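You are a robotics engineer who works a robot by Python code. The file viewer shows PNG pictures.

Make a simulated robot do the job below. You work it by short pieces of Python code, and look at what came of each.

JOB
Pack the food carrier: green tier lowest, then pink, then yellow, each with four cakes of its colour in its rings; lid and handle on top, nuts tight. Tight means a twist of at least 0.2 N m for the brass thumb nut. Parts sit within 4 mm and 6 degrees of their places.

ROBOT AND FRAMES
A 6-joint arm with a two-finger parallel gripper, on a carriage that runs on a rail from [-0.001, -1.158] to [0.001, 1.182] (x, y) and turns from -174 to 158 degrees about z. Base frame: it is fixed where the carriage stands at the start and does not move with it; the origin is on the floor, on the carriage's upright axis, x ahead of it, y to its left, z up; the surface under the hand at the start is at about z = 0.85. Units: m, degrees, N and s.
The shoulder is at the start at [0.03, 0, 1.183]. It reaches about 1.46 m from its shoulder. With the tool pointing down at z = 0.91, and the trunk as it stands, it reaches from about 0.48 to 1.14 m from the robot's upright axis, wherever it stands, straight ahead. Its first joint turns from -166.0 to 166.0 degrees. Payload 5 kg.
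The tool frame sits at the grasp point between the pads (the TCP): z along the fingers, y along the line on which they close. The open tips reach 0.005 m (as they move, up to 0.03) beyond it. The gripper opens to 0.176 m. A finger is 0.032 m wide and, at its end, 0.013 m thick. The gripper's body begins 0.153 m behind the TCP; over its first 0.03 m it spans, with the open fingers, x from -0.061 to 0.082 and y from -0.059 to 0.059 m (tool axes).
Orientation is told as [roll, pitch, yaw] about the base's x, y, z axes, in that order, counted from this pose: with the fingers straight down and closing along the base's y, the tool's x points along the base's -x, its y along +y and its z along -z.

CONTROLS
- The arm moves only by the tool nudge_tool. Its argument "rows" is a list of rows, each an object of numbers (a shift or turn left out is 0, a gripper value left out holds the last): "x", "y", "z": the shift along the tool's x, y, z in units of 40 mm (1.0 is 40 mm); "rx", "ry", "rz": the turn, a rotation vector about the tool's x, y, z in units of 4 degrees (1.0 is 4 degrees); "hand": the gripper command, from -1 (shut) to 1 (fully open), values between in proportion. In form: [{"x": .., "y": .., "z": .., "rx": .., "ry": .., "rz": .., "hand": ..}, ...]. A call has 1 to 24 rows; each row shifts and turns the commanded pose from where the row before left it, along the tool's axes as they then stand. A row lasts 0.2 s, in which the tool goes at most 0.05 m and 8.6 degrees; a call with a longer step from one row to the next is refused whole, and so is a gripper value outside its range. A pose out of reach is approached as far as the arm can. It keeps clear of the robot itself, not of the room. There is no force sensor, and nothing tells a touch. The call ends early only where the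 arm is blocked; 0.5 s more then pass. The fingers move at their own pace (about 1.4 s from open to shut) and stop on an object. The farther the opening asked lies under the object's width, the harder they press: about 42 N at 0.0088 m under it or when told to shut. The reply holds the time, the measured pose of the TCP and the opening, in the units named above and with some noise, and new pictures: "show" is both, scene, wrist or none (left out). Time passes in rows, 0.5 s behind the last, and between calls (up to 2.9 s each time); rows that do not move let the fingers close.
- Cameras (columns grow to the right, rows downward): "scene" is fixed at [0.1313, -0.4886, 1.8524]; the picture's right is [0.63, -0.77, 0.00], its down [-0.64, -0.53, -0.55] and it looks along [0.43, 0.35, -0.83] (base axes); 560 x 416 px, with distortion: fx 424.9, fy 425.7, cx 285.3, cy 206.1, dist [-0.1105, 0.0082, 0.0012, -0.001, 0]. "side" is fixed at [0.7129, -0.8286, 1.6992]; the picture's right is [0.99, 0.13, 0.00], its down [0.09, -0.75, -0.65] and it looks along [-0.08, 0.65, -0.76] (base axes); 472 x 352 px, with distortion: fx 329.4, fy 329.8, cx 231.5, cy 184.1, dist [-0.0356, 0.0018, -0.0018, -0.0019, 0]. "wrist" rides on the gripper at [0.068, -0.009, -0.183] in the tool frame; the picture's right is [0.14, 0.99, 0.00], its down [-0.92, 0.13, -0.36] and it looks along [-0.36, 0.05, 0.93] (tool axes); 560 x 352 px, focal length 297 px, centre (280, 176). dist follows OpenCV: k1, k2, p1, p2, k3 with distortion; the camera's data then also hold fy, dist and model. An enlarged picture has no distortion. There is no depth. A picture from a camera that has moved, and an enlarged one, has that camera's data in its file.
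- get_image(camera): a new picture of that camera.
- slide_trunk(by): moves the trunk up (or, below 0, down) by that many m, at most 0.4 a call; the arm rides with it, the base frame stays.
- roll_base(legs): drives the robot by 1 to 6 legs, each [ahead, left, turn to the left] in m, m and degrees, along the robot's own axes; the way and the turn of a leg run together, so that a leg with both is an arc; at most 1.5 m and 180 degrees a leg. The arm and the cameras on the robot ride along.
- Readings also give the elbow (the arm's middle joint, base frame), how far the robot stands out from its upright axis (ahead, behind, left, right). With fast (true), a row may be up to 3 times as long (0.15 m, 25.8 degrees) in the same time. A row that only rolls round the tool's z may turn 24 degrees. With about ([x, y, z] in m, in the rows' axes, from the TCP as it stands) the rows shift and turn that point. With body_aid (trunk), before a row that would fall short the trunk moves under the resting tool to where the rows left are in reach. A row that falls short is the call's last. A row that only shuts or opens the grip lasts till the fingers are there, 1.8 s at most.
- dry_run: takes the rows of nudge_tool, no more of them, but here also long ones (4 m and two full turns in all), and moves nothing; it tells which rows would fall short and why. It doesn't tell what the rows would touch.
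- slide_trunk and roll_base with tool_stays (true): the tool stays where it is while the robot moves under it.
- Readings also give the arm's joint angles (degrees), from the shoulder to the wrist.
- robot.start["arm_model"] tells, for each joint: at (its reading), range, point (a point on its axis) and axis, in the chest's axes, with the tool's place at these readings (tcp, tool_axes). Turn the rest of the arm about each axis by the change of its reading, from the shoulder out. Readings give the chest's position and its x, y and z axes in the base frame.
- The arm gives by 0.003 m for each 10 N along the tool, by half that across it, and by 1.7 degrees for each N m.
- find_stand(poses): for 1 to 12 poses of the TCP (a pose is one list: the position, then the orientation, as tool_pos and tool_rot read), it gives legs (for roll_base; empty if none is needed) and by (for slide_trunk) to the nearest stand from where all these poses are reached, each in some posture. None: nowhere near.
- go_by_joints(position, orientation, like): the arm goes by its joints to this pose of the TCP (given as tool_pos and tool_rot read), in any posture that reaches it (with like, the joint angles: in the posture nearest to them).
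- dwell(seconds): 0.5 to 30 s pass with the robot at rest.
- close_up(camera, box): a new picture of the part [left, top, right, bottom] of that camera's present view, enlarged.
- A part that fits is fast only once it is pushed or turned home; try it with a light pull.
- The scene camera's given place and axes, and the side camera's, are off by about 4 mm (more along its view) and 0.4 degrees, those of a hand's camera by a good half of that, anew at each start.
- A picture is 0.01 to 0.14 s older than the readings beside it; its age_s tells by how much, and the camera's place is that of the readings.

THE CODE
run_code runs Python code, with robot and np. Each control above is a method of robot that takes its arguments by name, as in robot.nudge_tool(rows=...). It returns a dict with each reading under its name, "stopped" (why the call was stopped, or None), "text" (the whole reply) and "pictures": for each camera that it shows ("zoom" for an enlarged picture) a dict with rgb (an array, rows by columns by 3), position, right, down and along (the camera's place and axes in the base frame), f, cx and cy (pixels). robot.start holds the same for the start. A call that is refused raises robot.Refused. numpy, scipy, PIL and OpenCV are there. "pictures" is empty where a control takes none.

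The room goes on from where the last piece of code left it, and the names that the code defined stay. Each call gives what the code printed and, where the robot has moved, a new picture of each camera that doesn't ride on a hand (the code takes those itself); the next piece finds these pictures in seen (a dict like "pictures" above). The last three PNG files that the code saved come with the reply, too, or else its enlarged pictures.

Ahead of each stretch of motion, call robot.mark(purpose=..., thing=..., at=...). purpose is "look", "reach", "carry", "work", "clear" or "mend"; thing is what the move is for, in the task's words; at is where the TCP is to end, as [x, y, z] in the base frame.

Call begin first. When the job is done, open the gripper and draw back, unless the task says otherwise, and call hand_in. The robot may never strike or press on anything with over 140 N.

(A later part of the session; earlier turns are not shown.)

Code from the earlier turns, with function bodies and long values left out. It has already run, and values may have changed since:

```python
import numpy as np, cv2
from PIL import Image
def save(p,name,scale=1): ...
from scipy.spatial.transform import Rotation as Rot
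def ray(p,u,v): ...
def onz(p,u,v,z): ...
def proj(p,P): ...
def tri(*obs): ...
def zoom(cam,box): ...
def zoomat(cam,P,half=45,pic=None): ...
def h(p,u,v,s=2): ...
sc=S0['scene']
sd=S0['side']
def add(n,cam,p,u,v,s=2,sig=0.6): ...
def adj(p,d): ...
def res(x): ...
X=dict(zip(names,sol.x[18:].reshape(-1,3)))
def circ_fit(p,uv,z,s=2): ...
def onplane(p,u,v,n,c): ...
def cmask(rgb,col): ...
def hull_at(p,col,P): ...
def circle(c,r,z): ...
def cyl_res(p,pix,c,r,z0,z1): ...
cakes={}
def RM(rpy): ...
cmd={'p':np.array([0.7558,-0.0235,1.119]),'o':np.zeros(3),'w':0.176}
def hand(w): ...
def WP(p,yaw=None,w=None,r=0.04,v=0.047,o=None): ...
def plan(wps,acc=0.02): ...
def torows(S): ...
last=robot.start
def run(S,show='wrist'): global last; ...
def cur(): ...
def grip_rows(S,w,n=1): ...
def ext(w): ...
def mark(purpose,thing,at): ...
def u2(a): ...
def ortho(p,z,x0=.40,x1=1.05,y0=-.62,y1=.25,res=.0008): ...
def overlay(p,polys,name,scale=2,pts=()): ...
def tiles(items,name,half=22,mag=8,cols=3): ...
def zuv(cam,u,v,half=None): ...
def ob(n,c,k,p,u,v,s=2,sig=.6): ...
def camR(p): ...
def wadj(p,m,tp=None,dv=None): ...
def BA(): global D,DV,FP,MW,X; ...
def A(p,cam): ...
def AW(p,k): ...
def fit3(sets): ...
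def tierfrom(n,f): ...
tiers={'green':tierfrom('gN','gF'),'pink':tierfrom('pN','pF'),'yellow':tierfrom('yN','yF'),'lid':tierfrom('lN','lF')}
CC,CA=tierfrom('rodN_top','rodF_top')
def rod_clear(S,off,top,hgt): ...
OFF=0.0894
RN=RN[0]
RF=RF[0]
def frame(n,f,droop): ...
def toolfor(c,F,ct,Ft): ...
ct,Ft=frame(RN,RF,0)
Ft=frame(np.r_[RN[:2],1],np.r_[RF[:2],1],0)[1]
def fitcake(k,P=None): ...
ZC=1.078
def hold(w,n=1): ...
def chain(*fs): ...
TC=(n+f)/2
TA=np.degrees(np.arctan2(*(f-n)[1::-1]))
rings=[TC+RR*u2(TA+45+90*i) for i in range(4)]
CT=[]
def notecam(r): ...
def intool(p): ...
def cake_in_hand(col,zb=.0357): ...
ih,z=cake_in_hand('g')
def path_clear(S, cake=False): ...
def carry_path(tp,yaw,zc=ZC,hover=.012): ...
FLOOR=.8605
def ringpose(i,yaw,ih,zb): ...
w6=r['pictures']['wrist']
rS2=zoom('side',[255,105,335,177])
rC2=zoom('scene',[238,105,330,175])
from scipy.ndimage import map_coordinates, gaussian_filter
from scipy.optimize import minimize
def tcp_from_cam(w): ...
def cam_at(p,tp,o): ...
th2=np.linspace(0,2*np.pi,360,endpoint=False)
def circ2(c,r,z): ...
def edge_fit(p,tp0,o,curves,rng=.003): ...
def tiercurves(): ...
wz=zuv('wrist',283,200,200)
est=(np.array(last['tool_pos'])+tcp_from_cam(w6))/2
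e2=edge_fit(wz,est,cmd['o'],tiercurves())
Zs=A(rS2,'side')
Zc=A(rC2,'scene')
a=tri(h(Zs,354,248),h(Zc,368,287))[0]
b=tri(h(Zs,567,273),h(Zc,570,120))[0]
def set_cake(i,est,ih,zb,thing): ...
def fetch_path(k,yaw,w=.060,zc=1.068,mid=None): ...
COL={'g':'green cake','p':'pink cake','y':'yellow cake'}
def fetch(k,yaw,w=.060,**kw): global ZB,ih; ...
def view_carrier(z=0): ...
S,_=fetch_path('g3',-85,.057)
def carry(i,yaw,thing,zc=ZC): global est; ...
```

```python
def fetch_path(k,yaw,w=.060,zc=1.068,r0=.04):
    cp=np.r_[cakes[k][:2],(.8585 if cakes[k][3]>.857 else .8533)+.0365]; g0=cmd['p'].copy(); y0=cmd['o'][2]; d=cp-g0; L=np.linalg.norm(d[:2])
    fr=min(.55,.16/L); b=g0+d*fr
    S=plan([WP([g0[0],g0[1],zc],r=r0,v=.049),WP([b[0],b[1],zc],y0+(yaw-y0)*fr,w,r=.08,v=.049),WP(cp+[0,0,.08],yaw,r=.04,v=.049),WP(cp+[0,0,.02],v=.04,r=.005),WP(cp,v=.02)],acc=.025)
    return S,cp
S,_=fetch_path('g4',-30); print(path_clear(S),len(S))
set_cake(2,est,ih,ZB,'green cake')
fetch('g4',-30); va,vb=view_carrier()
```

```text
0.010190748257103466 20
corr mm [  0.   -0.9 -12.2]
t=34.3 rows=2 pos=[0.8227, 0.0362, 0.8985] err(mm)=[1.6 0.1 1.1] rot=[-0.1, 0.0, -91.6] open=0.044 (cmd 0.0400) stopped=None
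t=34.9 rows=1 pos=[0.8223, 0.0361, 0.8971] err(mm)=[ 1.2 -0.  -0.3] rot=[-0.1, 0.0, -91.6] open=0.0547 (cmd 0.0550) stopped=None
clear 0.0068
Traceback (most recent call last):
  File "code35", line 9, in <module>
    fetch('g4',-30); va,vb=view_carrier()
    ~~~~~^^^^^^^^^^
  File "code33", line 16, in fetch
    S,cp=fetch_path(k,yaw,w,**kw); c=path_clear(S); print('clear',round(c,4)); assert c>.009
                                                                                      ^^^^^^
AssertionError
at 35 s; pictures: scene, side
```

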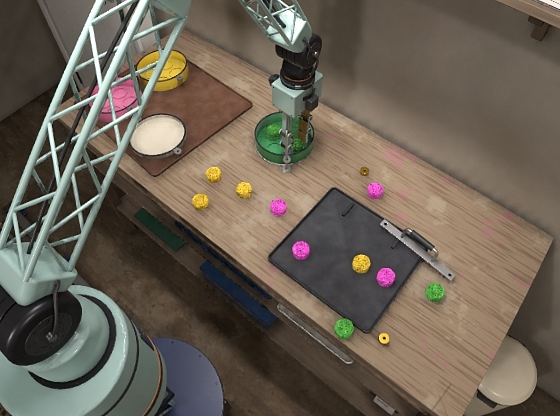

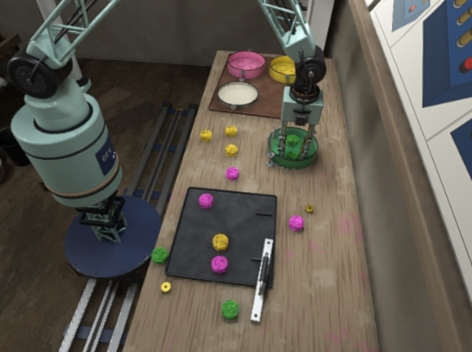

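```python
def best(f,cake,z0,need=.014):
    for zc in np.arange(z0,1.125,.005):
        S=f(zc); c=path_clear(S,cake)
        if c>=need: return S,zc,c
    raise RuntimeError(f'no clear path {c}')
def fetch(k,yaw,w=.060,z0=1.06):
    global ih,ZB
    S,zc,c=best(lambda zc:fetch_path(k,yaw,w,zc)[0],False,z0); cp=S[-1,:3]; print('clear',round(c,4),'zc',round(zc,3))
    mark('reach',COL[k[0]],cp)
    r=run(grip_rows(S,.040,1)); notecam(r)
    e=(np.array(r['tool_pos'])+tcp_from_cam(r['pictures']['wrist'])+cmd['p'])/3
    ZB=e[2]-(cp[2]-.0365); ih,z=cake_in_hand(k[0],ZB); print('in hand',ih,ZB)
    overlay(z,[circle(ih,.022,ZB),circle(ih,.022,ZB-.021)],'a.png',1)
def carry_path(tp,yaw,zc=ZC,hover=.012):
    g0=cmd['p'].copy(); y0=cmd['o'][2]; d=tp-g0; L=np.linalg.norm(d[:2]); fr=max(.35,1-.2/L)
    a=g0+d*fr; v=.049
    return plan([WP([g0[0],g0[1],g0[2]+.075],r=.04,v=v),WP([a[0],a[1],zc],y0+(yaw-y0)*min(1,fr+.15),r=.08,v=v),WP([tp[0],tp[1],zc],yaw,r=.045,v=v),WP([tp[0],tp[1],tp[2]+.05],r=.01,v=v),WP(tp+[0,0,hover],v=.028)],acc=.022)
def carry(i,yaw,thing,z0=1.07):
    global est
    tp=ringpose(i,yaw,[ih[0],0],ZB); S,zc,c=best(lambda zc:carry_path(tp,yaw,zc),True,z0); print('clear',round(c,4),'zc',round(zc,3))
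    mark('carry',thing,tp); r=run(S); notecam(r)
    wz=zuv('wrist',283,176,280); e0=(np.array(r['tool_pos'])+tcp_from_cam(r['pictures']['wrist']))/2
    e2=edge_fit(wz,e0,cmd['o'],tiercurves())
    print('readings',np.round((e0-cmd['p'])*1000,1),'edge',np.round((e2-cmd['p'])*1000,1))
    est=np.r_[(e0[:2]+e2[:2])/2,(e0[2]+e2[2]+cmd['p'][2])/3]
    overlay(cam_at(wz,e2,cmd['o']),[c[::3] for c in tiercurves()],'a.png',2)
fetch('g4',-30); va,vb=view_carrier()
```

```text
clear 0.0142 zc 1.105
t=39.8 rows=21 pos=[0.6745, -0.5293, 0.89] err(mm)=[ 0.4 -0.5  0.2] rot=[0.0, 0.2, -30.0] open=0.0437 (cmd 0.0400) stopped=None
in hand [0.001  0.0012 0.0218] 0.03646816371238648
at 40 s; pictures: scene, side, a.png, b.png
```

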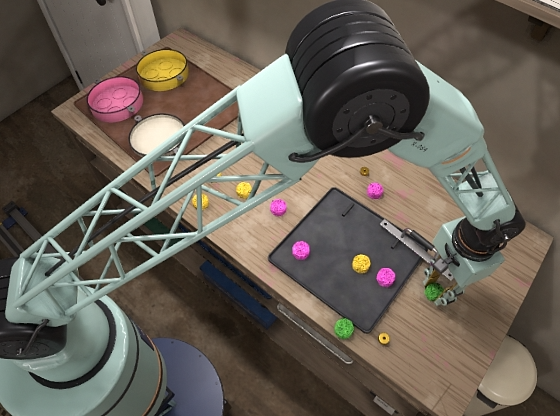

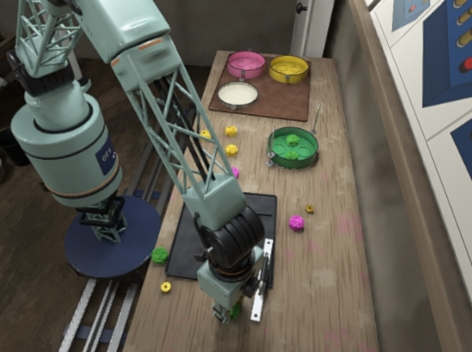

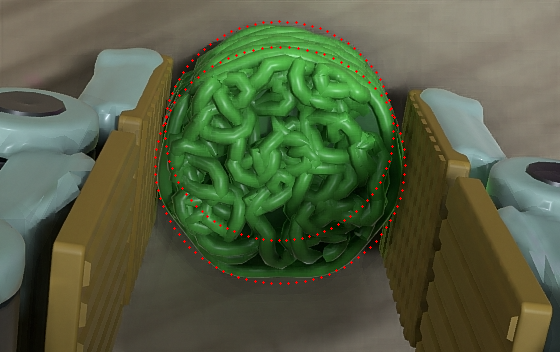

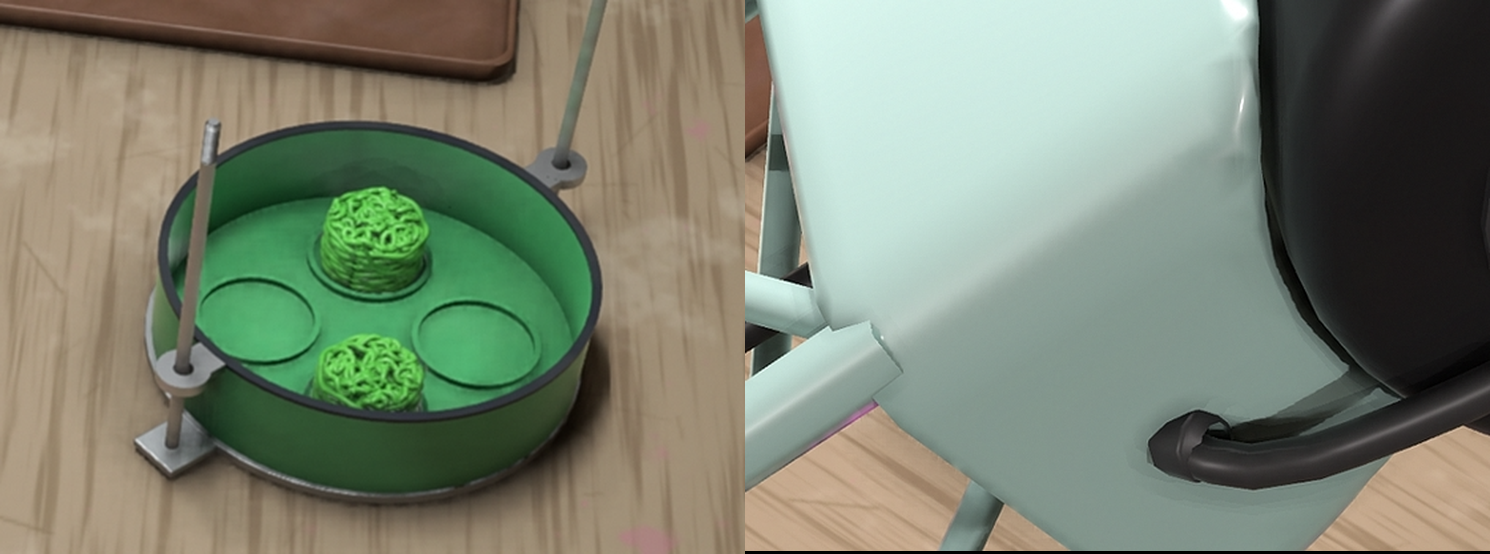

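```python
ERR=np.array([.0011,.0013,.0003])
carry(3,TA-45,'green cake'); va,vb=view_carrier()
```

```text
clear 0.0203 zc 1.07
t=44.3 rows=20 pos=[0.8709, 0.0779, 0.9092] err(mm)=[ 1.6 -0.8 -0.1] rot=[0.1, 0.0, -1.6] open=0.0437 (cmd 0.0400) stopped=None
readings [ 1.3 -0.2  0.2] edge [ 0.6 -1.1 -0.1]
at 44 s; pictures: scene, side, a.png, b.png
```

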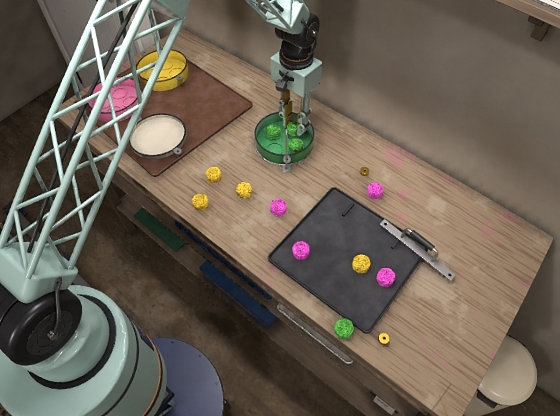

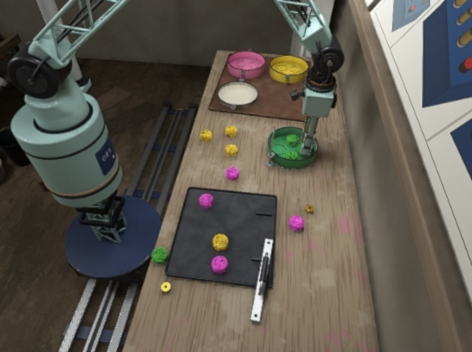

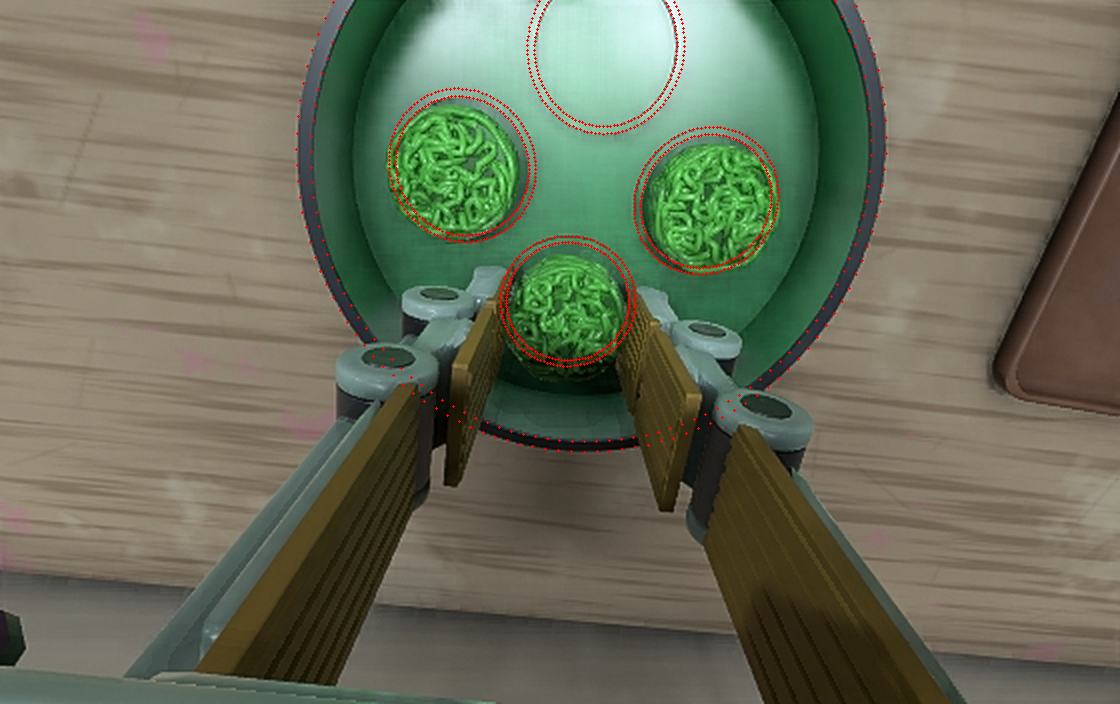

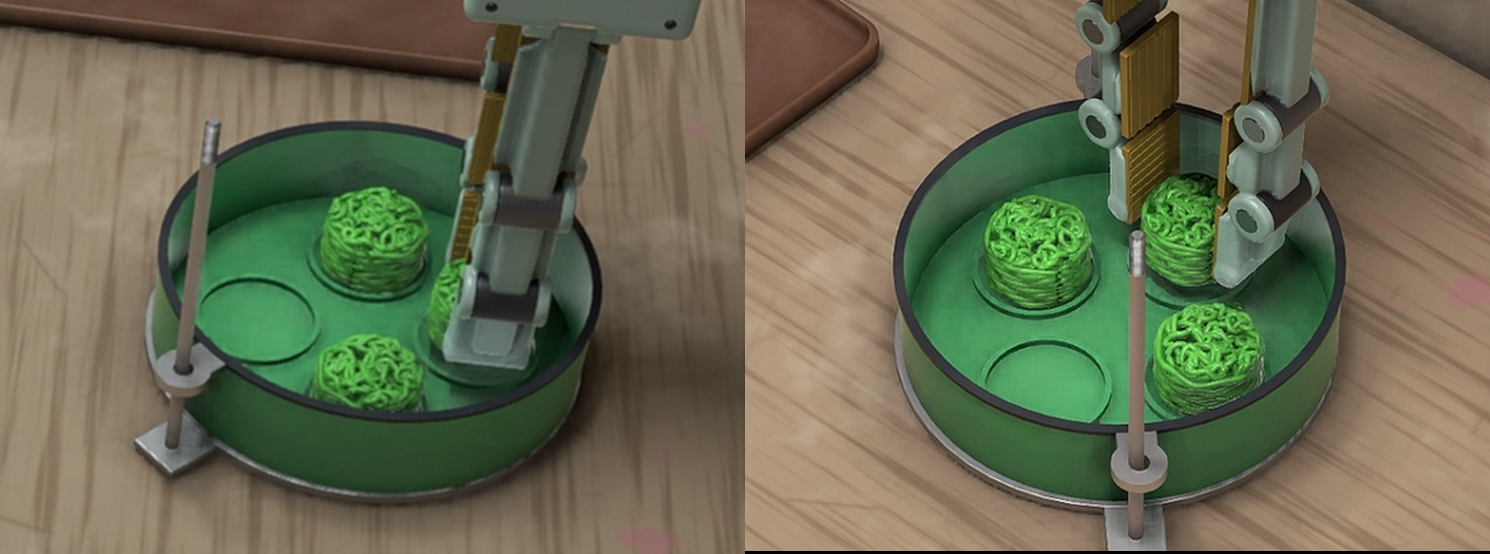

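```python
def check_cakes(idx,name='c.png'):
    wz=zuv('wrist',283,176,280); e=edge_fit(wz,est,cmd['o'],tiercurves()); it=[]
    for i in idx:
        q=cam_at(wz,e,cmd['o']); u,v=proj(q,np.r_[rings[i][:2],FLOOR+.01])[0]
        z=cam_at(zuv('wrist',u,v,75),e,cmd['o'])
        it.append((f'ring{i}',z,np.r_[rings[i][:2],FLOOR+.01],circle(rings[i],.022,FLOOR+.021),circle(rings[i],.0246,FLOOR+.0025)))
    tiles(it,name,half=160,mag=1,cols=len(it))
check_cakes([0,2])
est=est+RM(cmd['o'])@[0,.0005,0]
set_cake(3,est,ih,ZB,'green cake')
fetch('g2',TA-45,.058); va,vb=view_carrier()
```

```text
corr mm [  0.1   1.4 -12. ]
t=45.0 rows=2 pos=[0.8702, 0.0795, 0.9009] err(mm)=[ 0.8 -0.7  3.6] rot=[0.1, 0.0, -1.6] open=0.0437 (cmd 0.0400) stopped=None
t=45.7 rows=1 pos=[0.8691, 0.0803, 0.8955] err(mm)=[-0.3  0.1 -1.8] rot=[0.1, 0.0, -1.6] open=0.0549 (cmd 0.0550) stopped=None
clear 0.0152 zc 1.08
t=50.8 rows=22 pos=[0.4558, -0.4026, 0.8887] err(mm)=[-0.6 -0.2 -1.1] rot=[0.2, 0.0, -1.4] open=0.0442 (cmd 0.0400) stopped=None
in hand [-0.0004  0.0019  0.0226] 0.03573282661835353
at 51 s; pictures: scene, side, c.png, a.png, b.png
```

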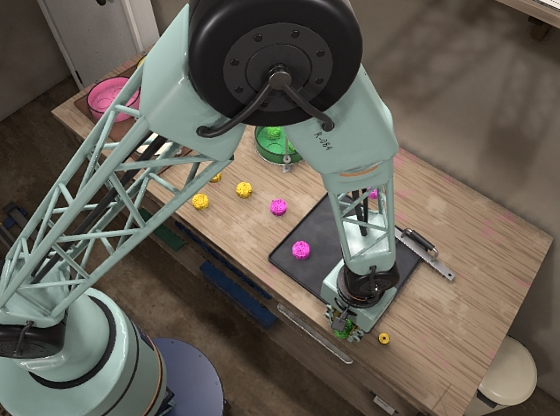

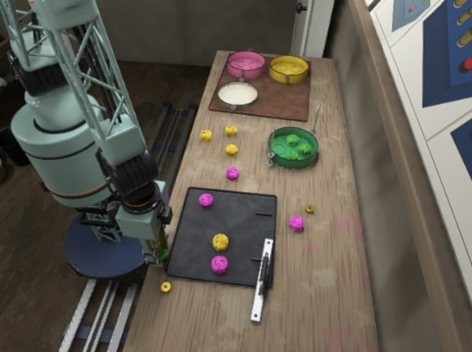

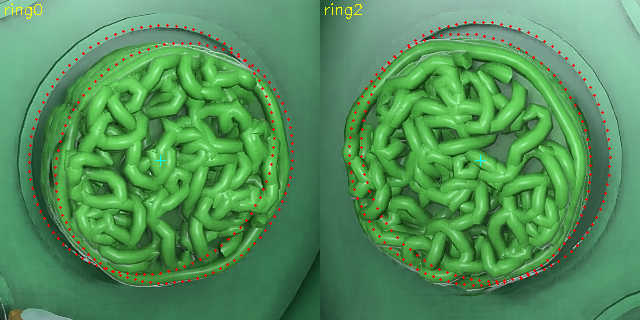

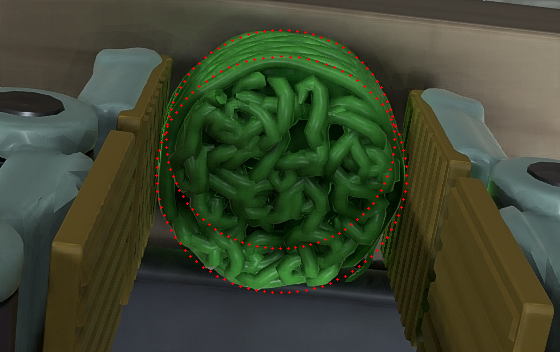

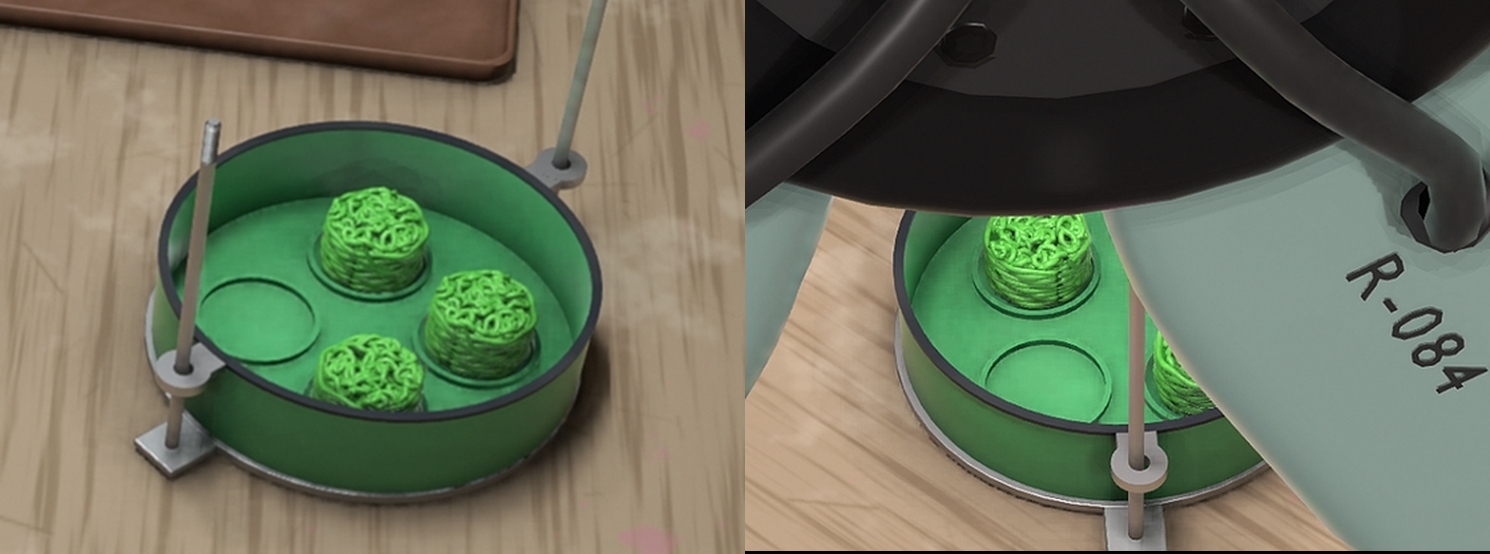

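```python
def errfor(yaw): return np.array([.0009,.0004,.0002]) if yaw>-45 else np.array([.0013,.0013,.0003])
def carry(i,yaw,thing,z0=1.07):
    global est,ERR
    ERR=errfor(yaw)
    tp=ringpose(i,yaw,[ih[0],0],ZB); S,zc,c=best(lambda zc:carry_path(tp,yaw,zc),True,z0); print('clear',round(c,4),'zc',round(zc,3))
    mark('carry',thing,tp); r=run(S); notecam(r)
    wz=zuv('wrist',283,176,280); e0=(np.array(r['tool_pos'])+tcp_from_cam(r['pictures']['wrist']))/2
    e2=edge_fit(wz,e0,cmd['o'],tiercurves()); e3=e2+RM(cmd['o'])@[0,.0012,0]
    print('readings',np.round((e0-cmd['p'])*1000,1),'edge',np.round((e3-cmd['p'])*1000,1))
    est=np.r_[(e0[:2]+2*e3[:2])/3,(e0[2]+e2[2]+cmd['p'][2])/3]
    overlay(cam_at(wz,e2,cmd['o']),[c[::3] for c in tiercurves()],'a.png',2)
carry(1,TA-45,'green cake'); va,vb=view_carrier()
```

```text
clear 0.0142 zc 1.095
t=55.3 rows=20 pos=[0.7772, 0.0823, 0.9099] err(mm)=[1.2 0.2 1.3] rot=[0.2, 0.0, -1.4] open=0.0442 (cmd 0.0400) stopped=None
readings [ 2.3 -0.   0.8] edge [ 2.5 -0.1  1.7]
at 55 s; pictures: scene, side, a.png, b.png
```

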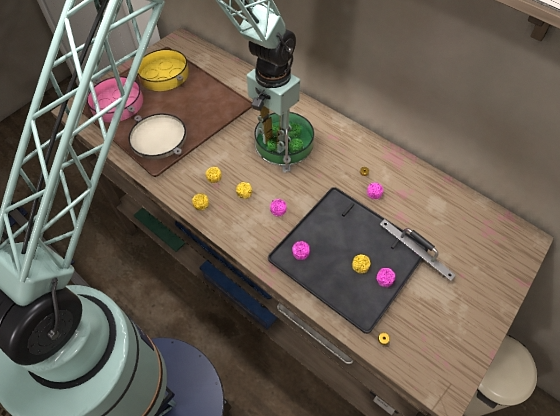

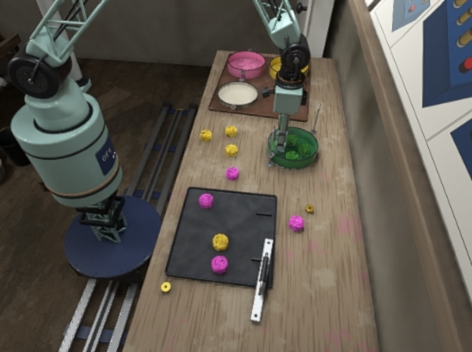

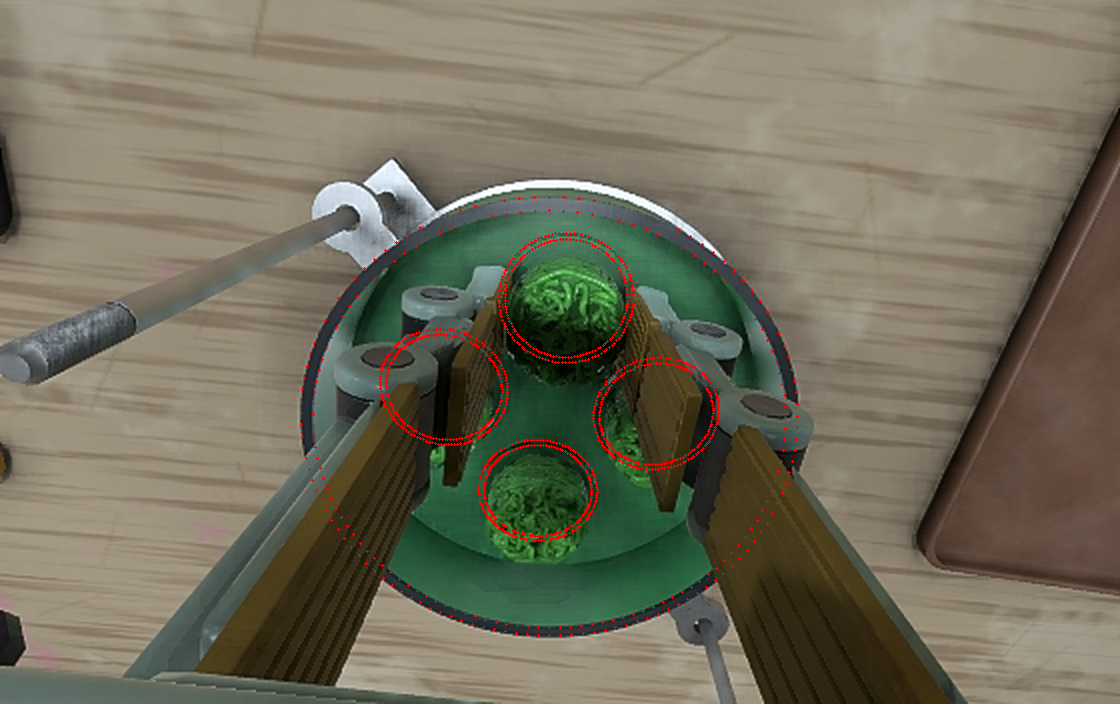

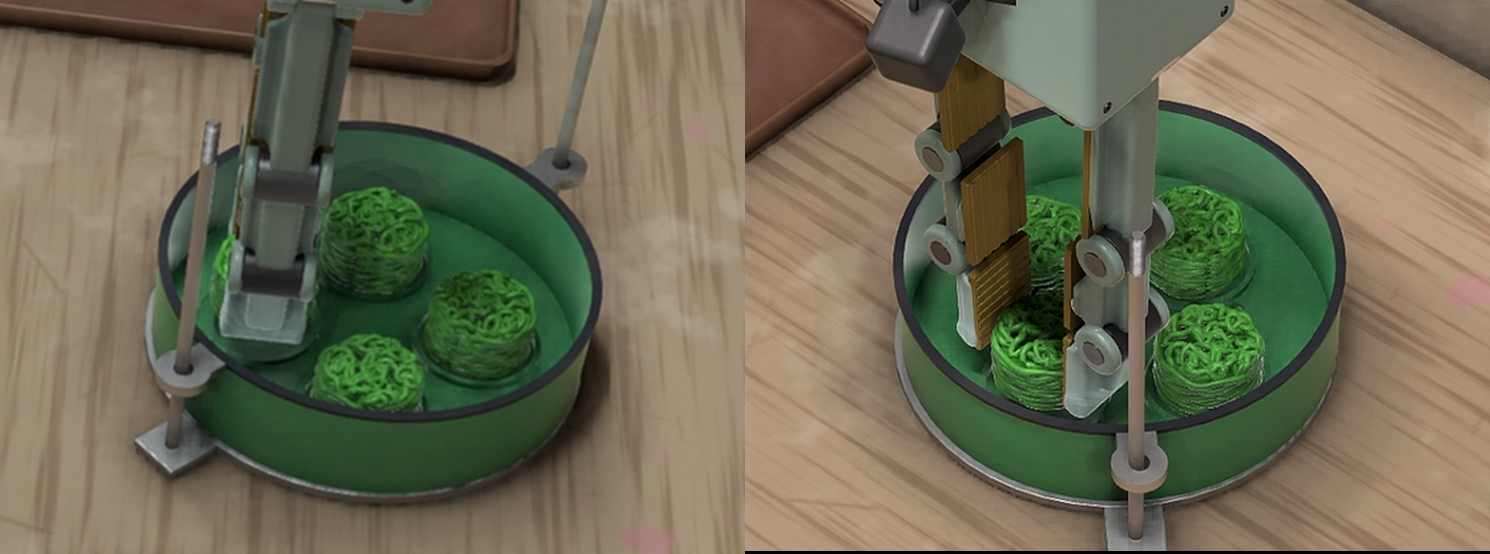

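```python
def tier_reach(name,depth=.024,zc=1.0):
    c,a=tiers[name]; gp=c+0.0892*u2(a+90); gp[2]=c[2]-depth+.0282
    g0=cmd['p'].copy(); y0=cmd['o'][2]; d=gp-g0; v=.049
    def f(zc):
        b=g0+d*.3
        return plan([WP([g0[0],g0[1],zc],r=.04,v=v),WP([b[0],b[1],zc],y0+(a-180-y0)*.3,.045,r=.08,v=v),WP([gp[0],gp[1],.985],a-180,.019,r=.04,v=v),WP(gp+[0,0,.03],v=.035,r=.005),WP(gp,v=.018)],acc=.025)
    S,zc,cl=best(f,False,zc); print('clear',cl,zc,len(S)); return S,gp
set_cake(1,est,ih,ZB,'green cake')
S,gp=tier_reach('pink',zc=1.0); print(robot.dry_run(rows=torows(S))['text'])
mark('reach','pink tier',gp)
r=run(grip_rows(S,0,2)); notecam(r)
va,vb=view_carrier()
c=tiers['pink'][0]
zs=zoomat('side',c,42); zs2=zoomat('scene',c,50); save(zs,'a.png',2); save(zs2,'c.png',2)
```

```text
corr mm [ -1.6   0.5 -12.8]
t=56.0 rows=3 pos=[0.7771, 0.0824, 0.8981] err(mm)=[ 2.6 -0.2  2.3] rot=[0.2, -0.1, -1.4] open=0.0442 (cmd 0.0400) stopped=None
t=57.0 rows=1 pos=[0.7745, 0.0831, 0.8959] err(mm)=[0.  0.5 0.1] rot=[0.0, 0.1, -1.5] open=0.0548 (cmd 0.0550) stopped=None
clear 0.015595672991008523 1.0 20
every row is in reach
t=61.8 rows=21 pos=[0.5117, 0.6465, 0.9035] err(mm)=[-0.7 -0.6 -1.5] rot=[0.0, -0.2, -93.2] open=0.0056 (cmd 0.0000) stopped=None
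at 62 s; pictures: scene, side, b.png, a.png, c.png
```

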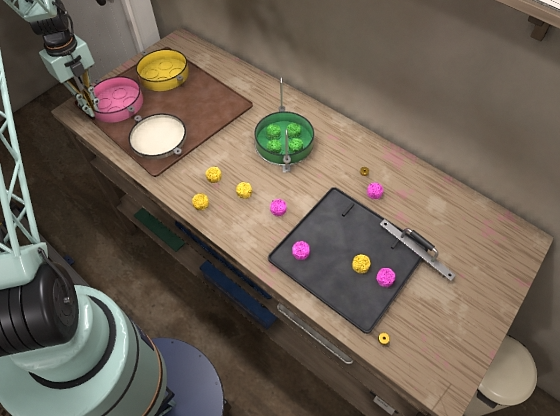

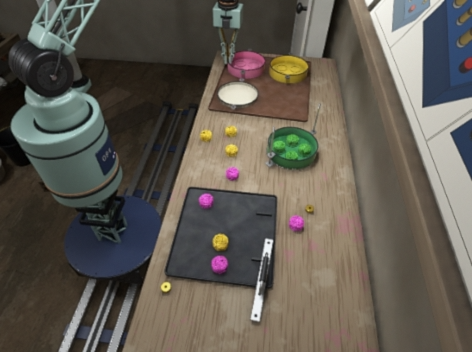

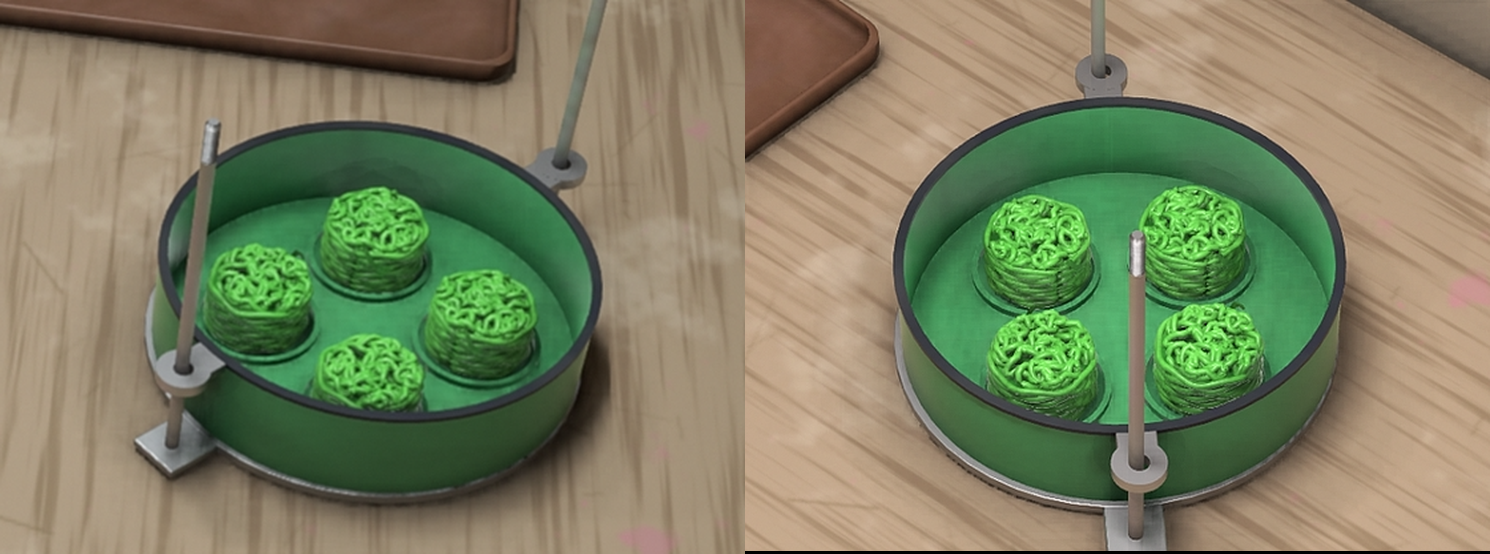

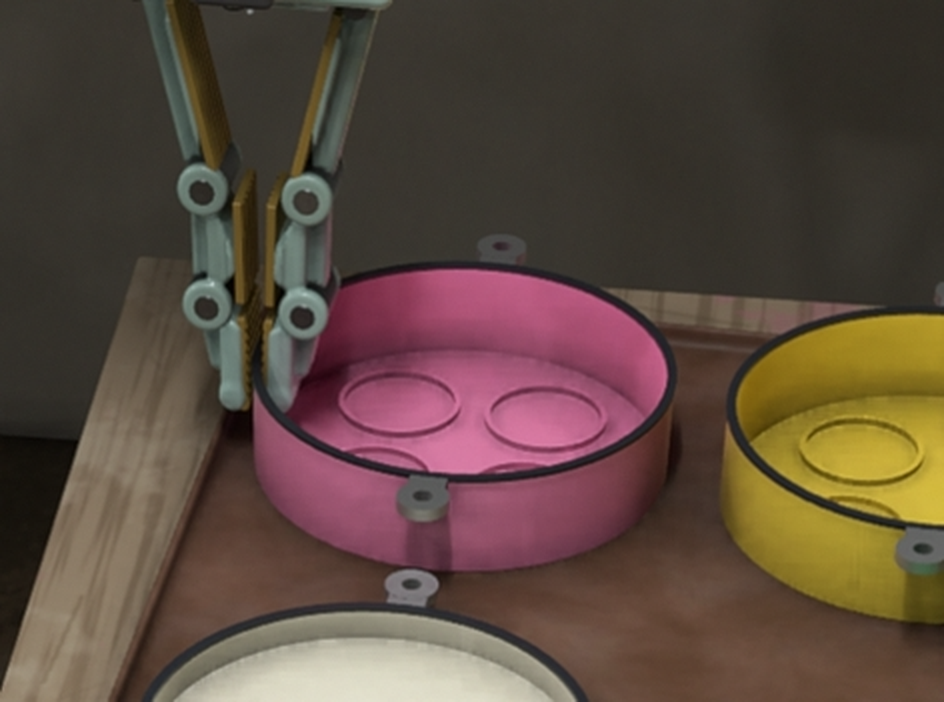

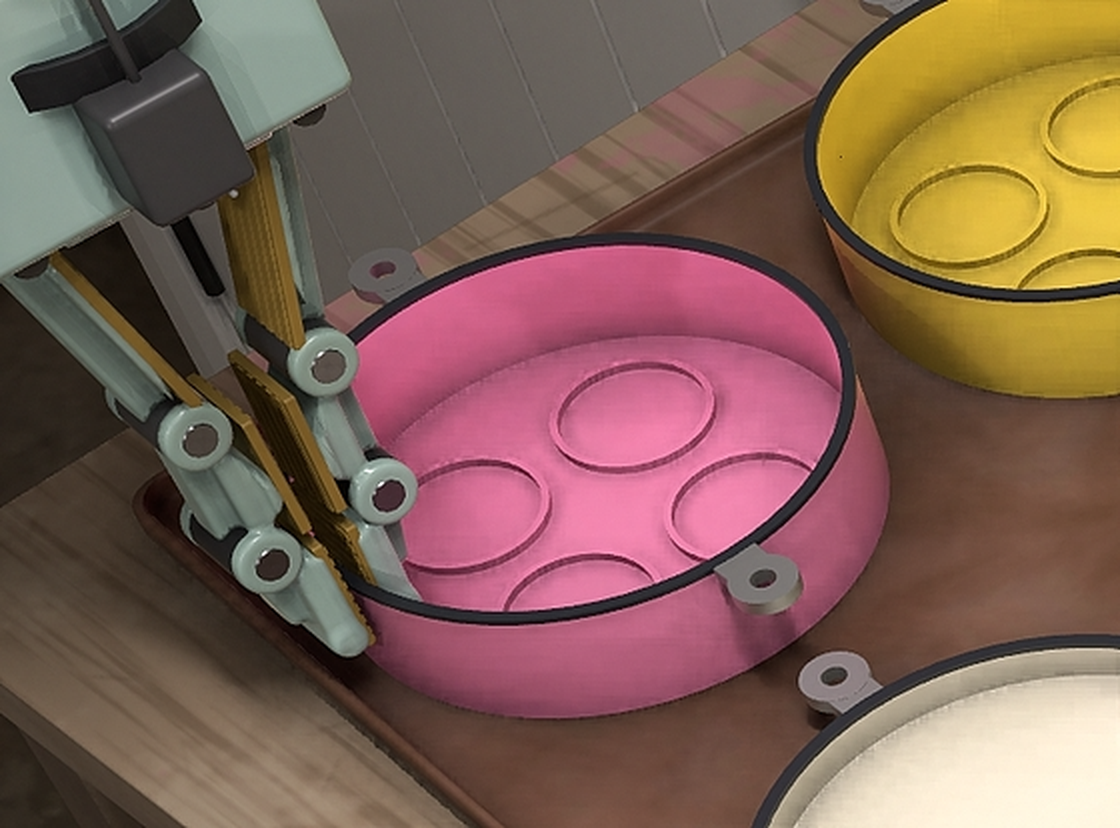

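```python
def cake_tiles(va,vb,name='c.png'):
    tiles([(f'r{i}',Z,np.r_[rings[i][:2],FLOOR+.012],circle(rings[i],.022,FLOOR+.021),circle(rings[i],.022,FLOOR+.002)[45:]) for Z in (va,vb) for i in range(4)],name,half=60,mag=3,cols=4)
cake_tiles(va,vb)
wz=zuv('wrist',460,25,75); save(wz,'a.png',2)
Zs=A(zs,'side');Zc=A(zs2,'scene')
n=tri(h(Zs,423,495),h(Zc,762,579))[0]; f=tri(h(Zs,501,246),h(Zc,383,270))[0]; print(n-X['pN'],f-X['pF'])
R=RM(cmd['o']); print(R.T@(n-cmd['p']),R.T@(f-cmd['p']))
```

```text
[-0.0004  0.0008 -0.0004] [-0.0001 -0.0006  0.0003]
[-0.1052  0.0888  0.0046] [0.1054 0.0891 0.0039]
at 62 s; pictures: c.png, a.png
```

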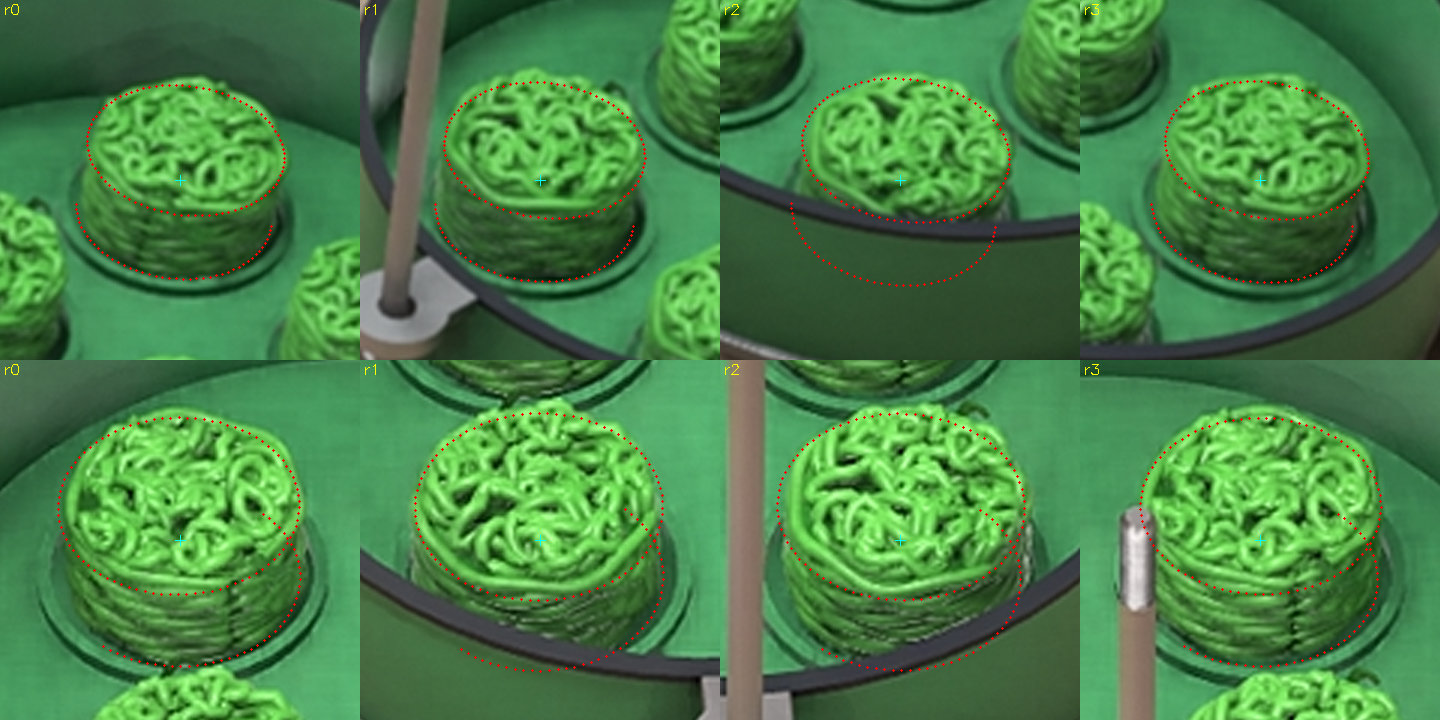

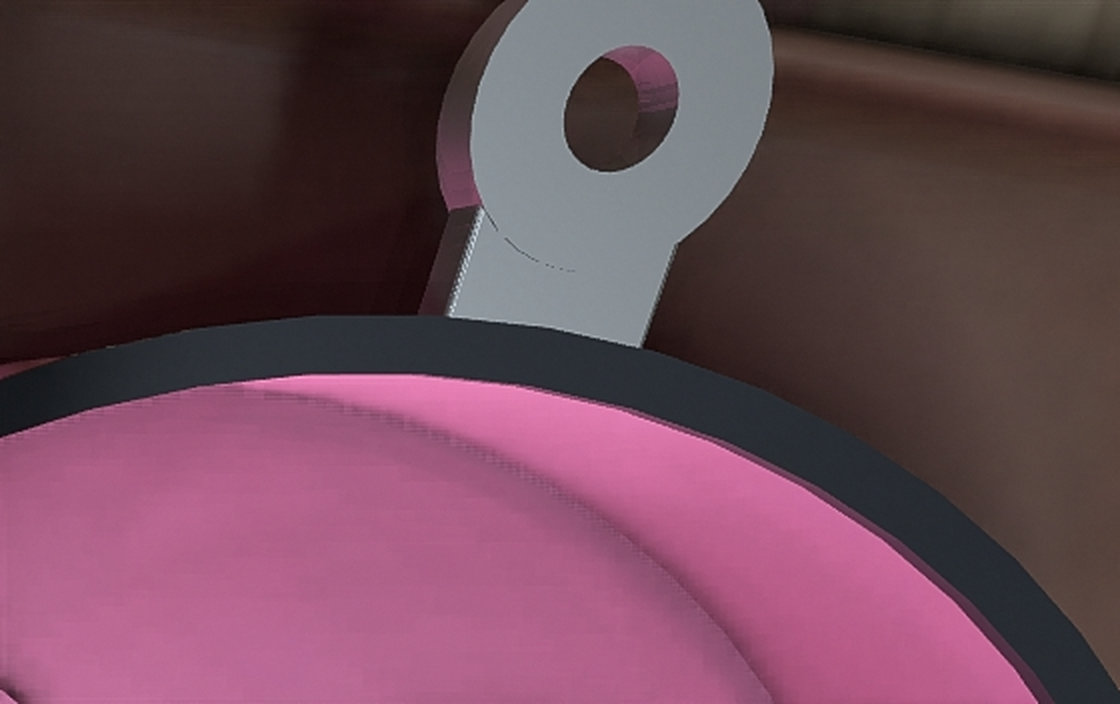

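```python
def tier_carry(name,tp,o,top=-.0048,hgt=.044,lift=1.0):
    g0=cmd['p'].copy(); y0=cmd['o'][2]; d=tp-g0; L=np.linalg.norm(d[:2]); fr=max(.35,1-.22/L); mid=g0+d*fr
    zc=1.025+hgt-top+.026
    S=plan([WP([g0[0],g0[1],lift],r=.05),WP([mid[0],mid[1],zc],o=cmd['o']+(o-cmd['o'])*min(1,fr+.1),r=.06),WP([tp[0],tp[1],zc],o=o,r=.025),WP(tp,v=.02)],acc=.012)
    c=rod_clear(S,OFF,top,hgt); print(len(S),'clear',c); assert c>.009
    mark('carry',name,[tp[0],tp[1],tp[2]-.09]); r=run(S); notecam(r)
def ear_pics():
    global rS2,rC2,wz,Zs,Zc
    rS2=zoom('side',[255,90,335,162]); rC2=zoom('scene',[240,68,330,138]); wz=zuv('wrist',460,25,75)
    save(rS2,'a.png',2); save(rC2,'b.png',2); save(wz,'c.png',2); Zs=A(rS2,'side');Zc=A(rC2,'scene')
tier_carry('pink tier',np.array([.7593,.1462,1.0415]),np.array([2.0,-.35,-136.15])); ear_pics()
```

```text
20 clear 0.01045179966989528
t=66.0 rows=19 pos=[0.7593, 0.1458, 1.0409] err(mm)=[ 0.  -0.4 -0.6] rot=[1.7, -0.3, -136.1] open=0.0056 (cmd 0.0000) stopped=None
at 66 s; pictures: scene, side, a.png, b.png, c.png
```

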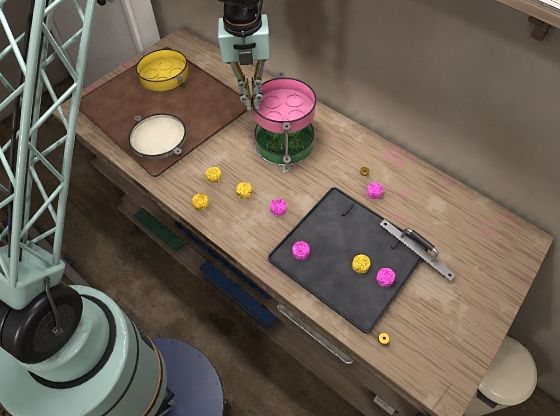

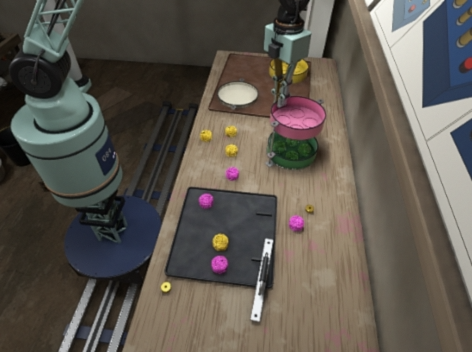

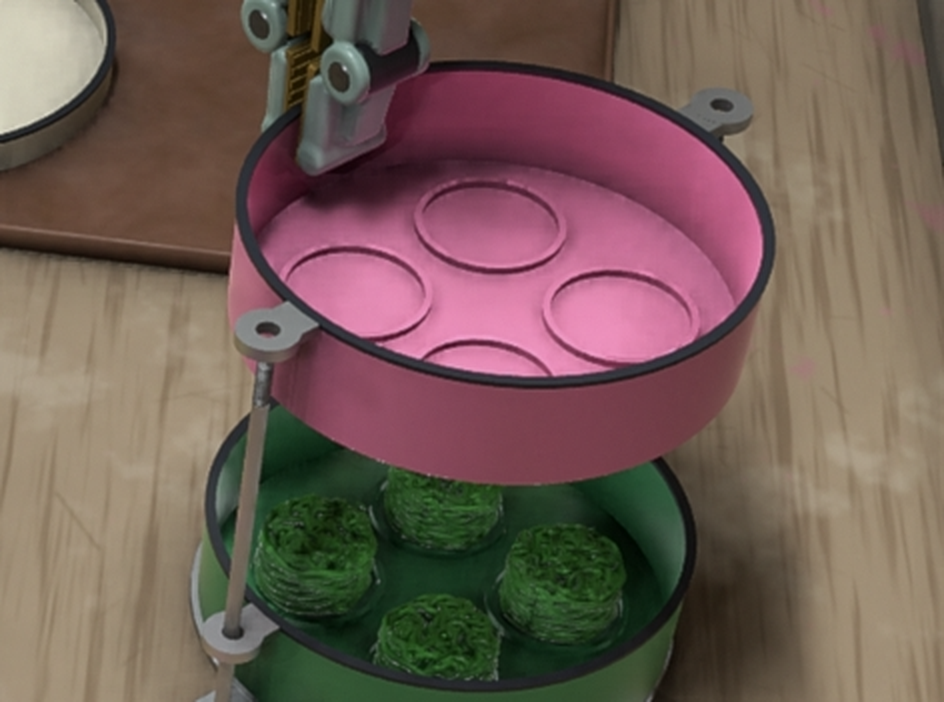

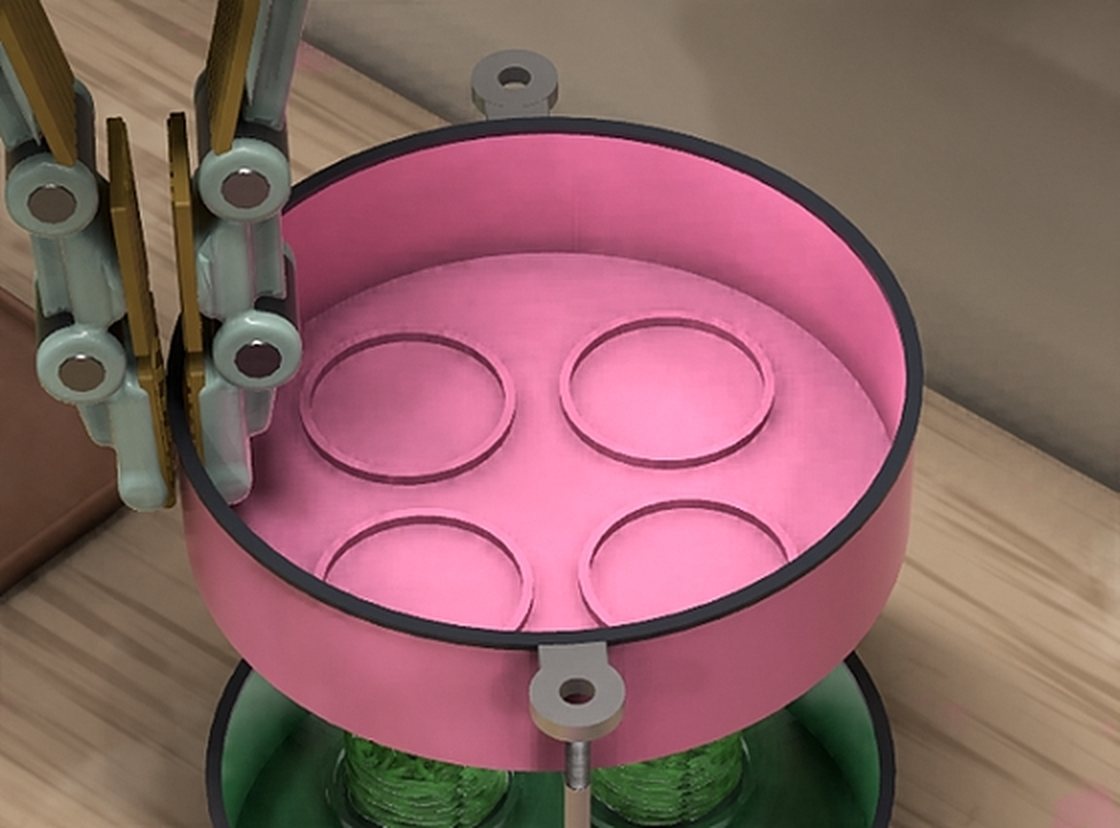

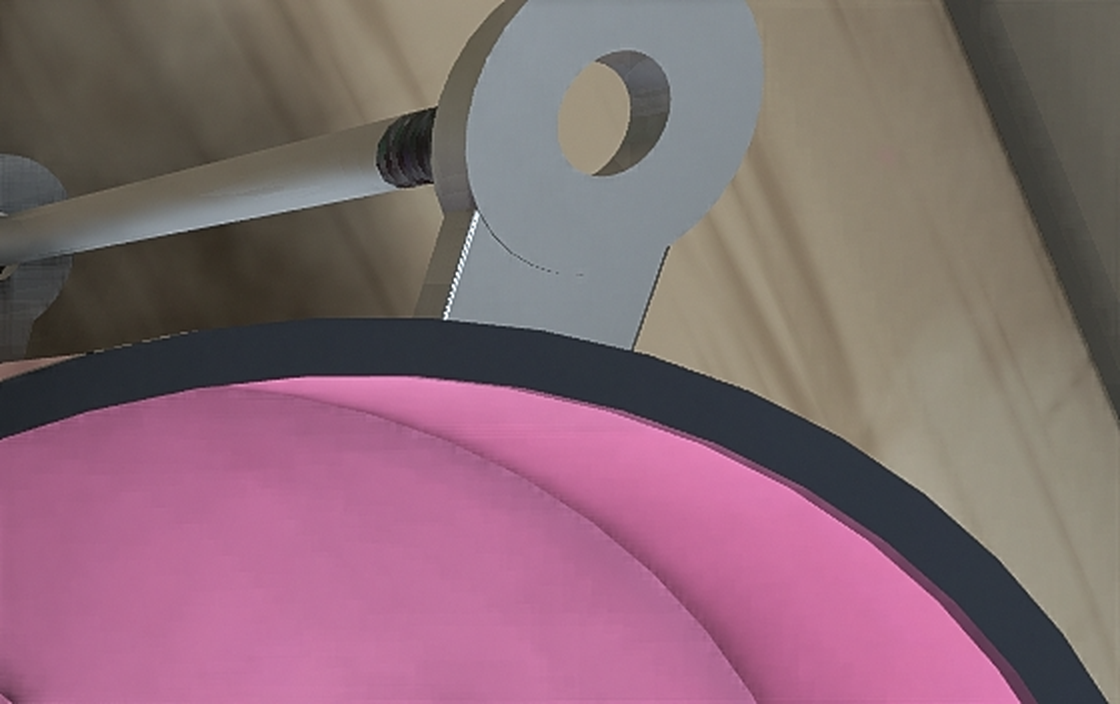

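```python
n,e=tri(h(Zs,267.5,329.5),h(Zc,577,690.5)); print(n,e,(n-RN)*1000)
f,e=tri(h(Zs,723,105.5),h(Zc,514.5,77.5)); print(f,e,(f-RF)*1000)
print(tri(h(Zs,490,226),h(Zc,407,408)),tri(h(Zs,621,318),h(Zc,668,391)))
```

```text
[0.7451 0.0093 1.0377] [0.1, 0.1] [-0.8052 -0.1086 12.519 ]
[0.8996 0.1556 1.0369] [0.0, 0.0] [ 0.1517  0.1079 11.9818]
(array([0.8237, 0.1281, 0.9976]), [0.3, 0.3]) (array([0.8686, 0.0805, 0.9988]), [0.1, 0.1])
at 66 s; pictures: none, as the robot has not moved
```

```python
c,F=frame(n,f,-0.4); p,o=toolfor(c,F,np.r_[ct[:2],c[2]-.003],Ft); print(p,o)
r=run(plan([WP(p,o=o,v=.005,r=.001),WP(p-[0,0,.019],v=.007)])); ear_pics()
```

```text
[0.7595 0.146  1.0391] [   1.6016   -0.1302 -136.0138]
t=67.4 rows=4 pos=[0.7616, 0.1467, 1.0199] err(mm)=[ 2.1  0.7 -0.2] rot=[1.7, -0.2, -136.1] open=0.0056 (cmd 0.0000) stopped=None
at 67 s; pictures: scene, side, a.png, b.png, c.png
```

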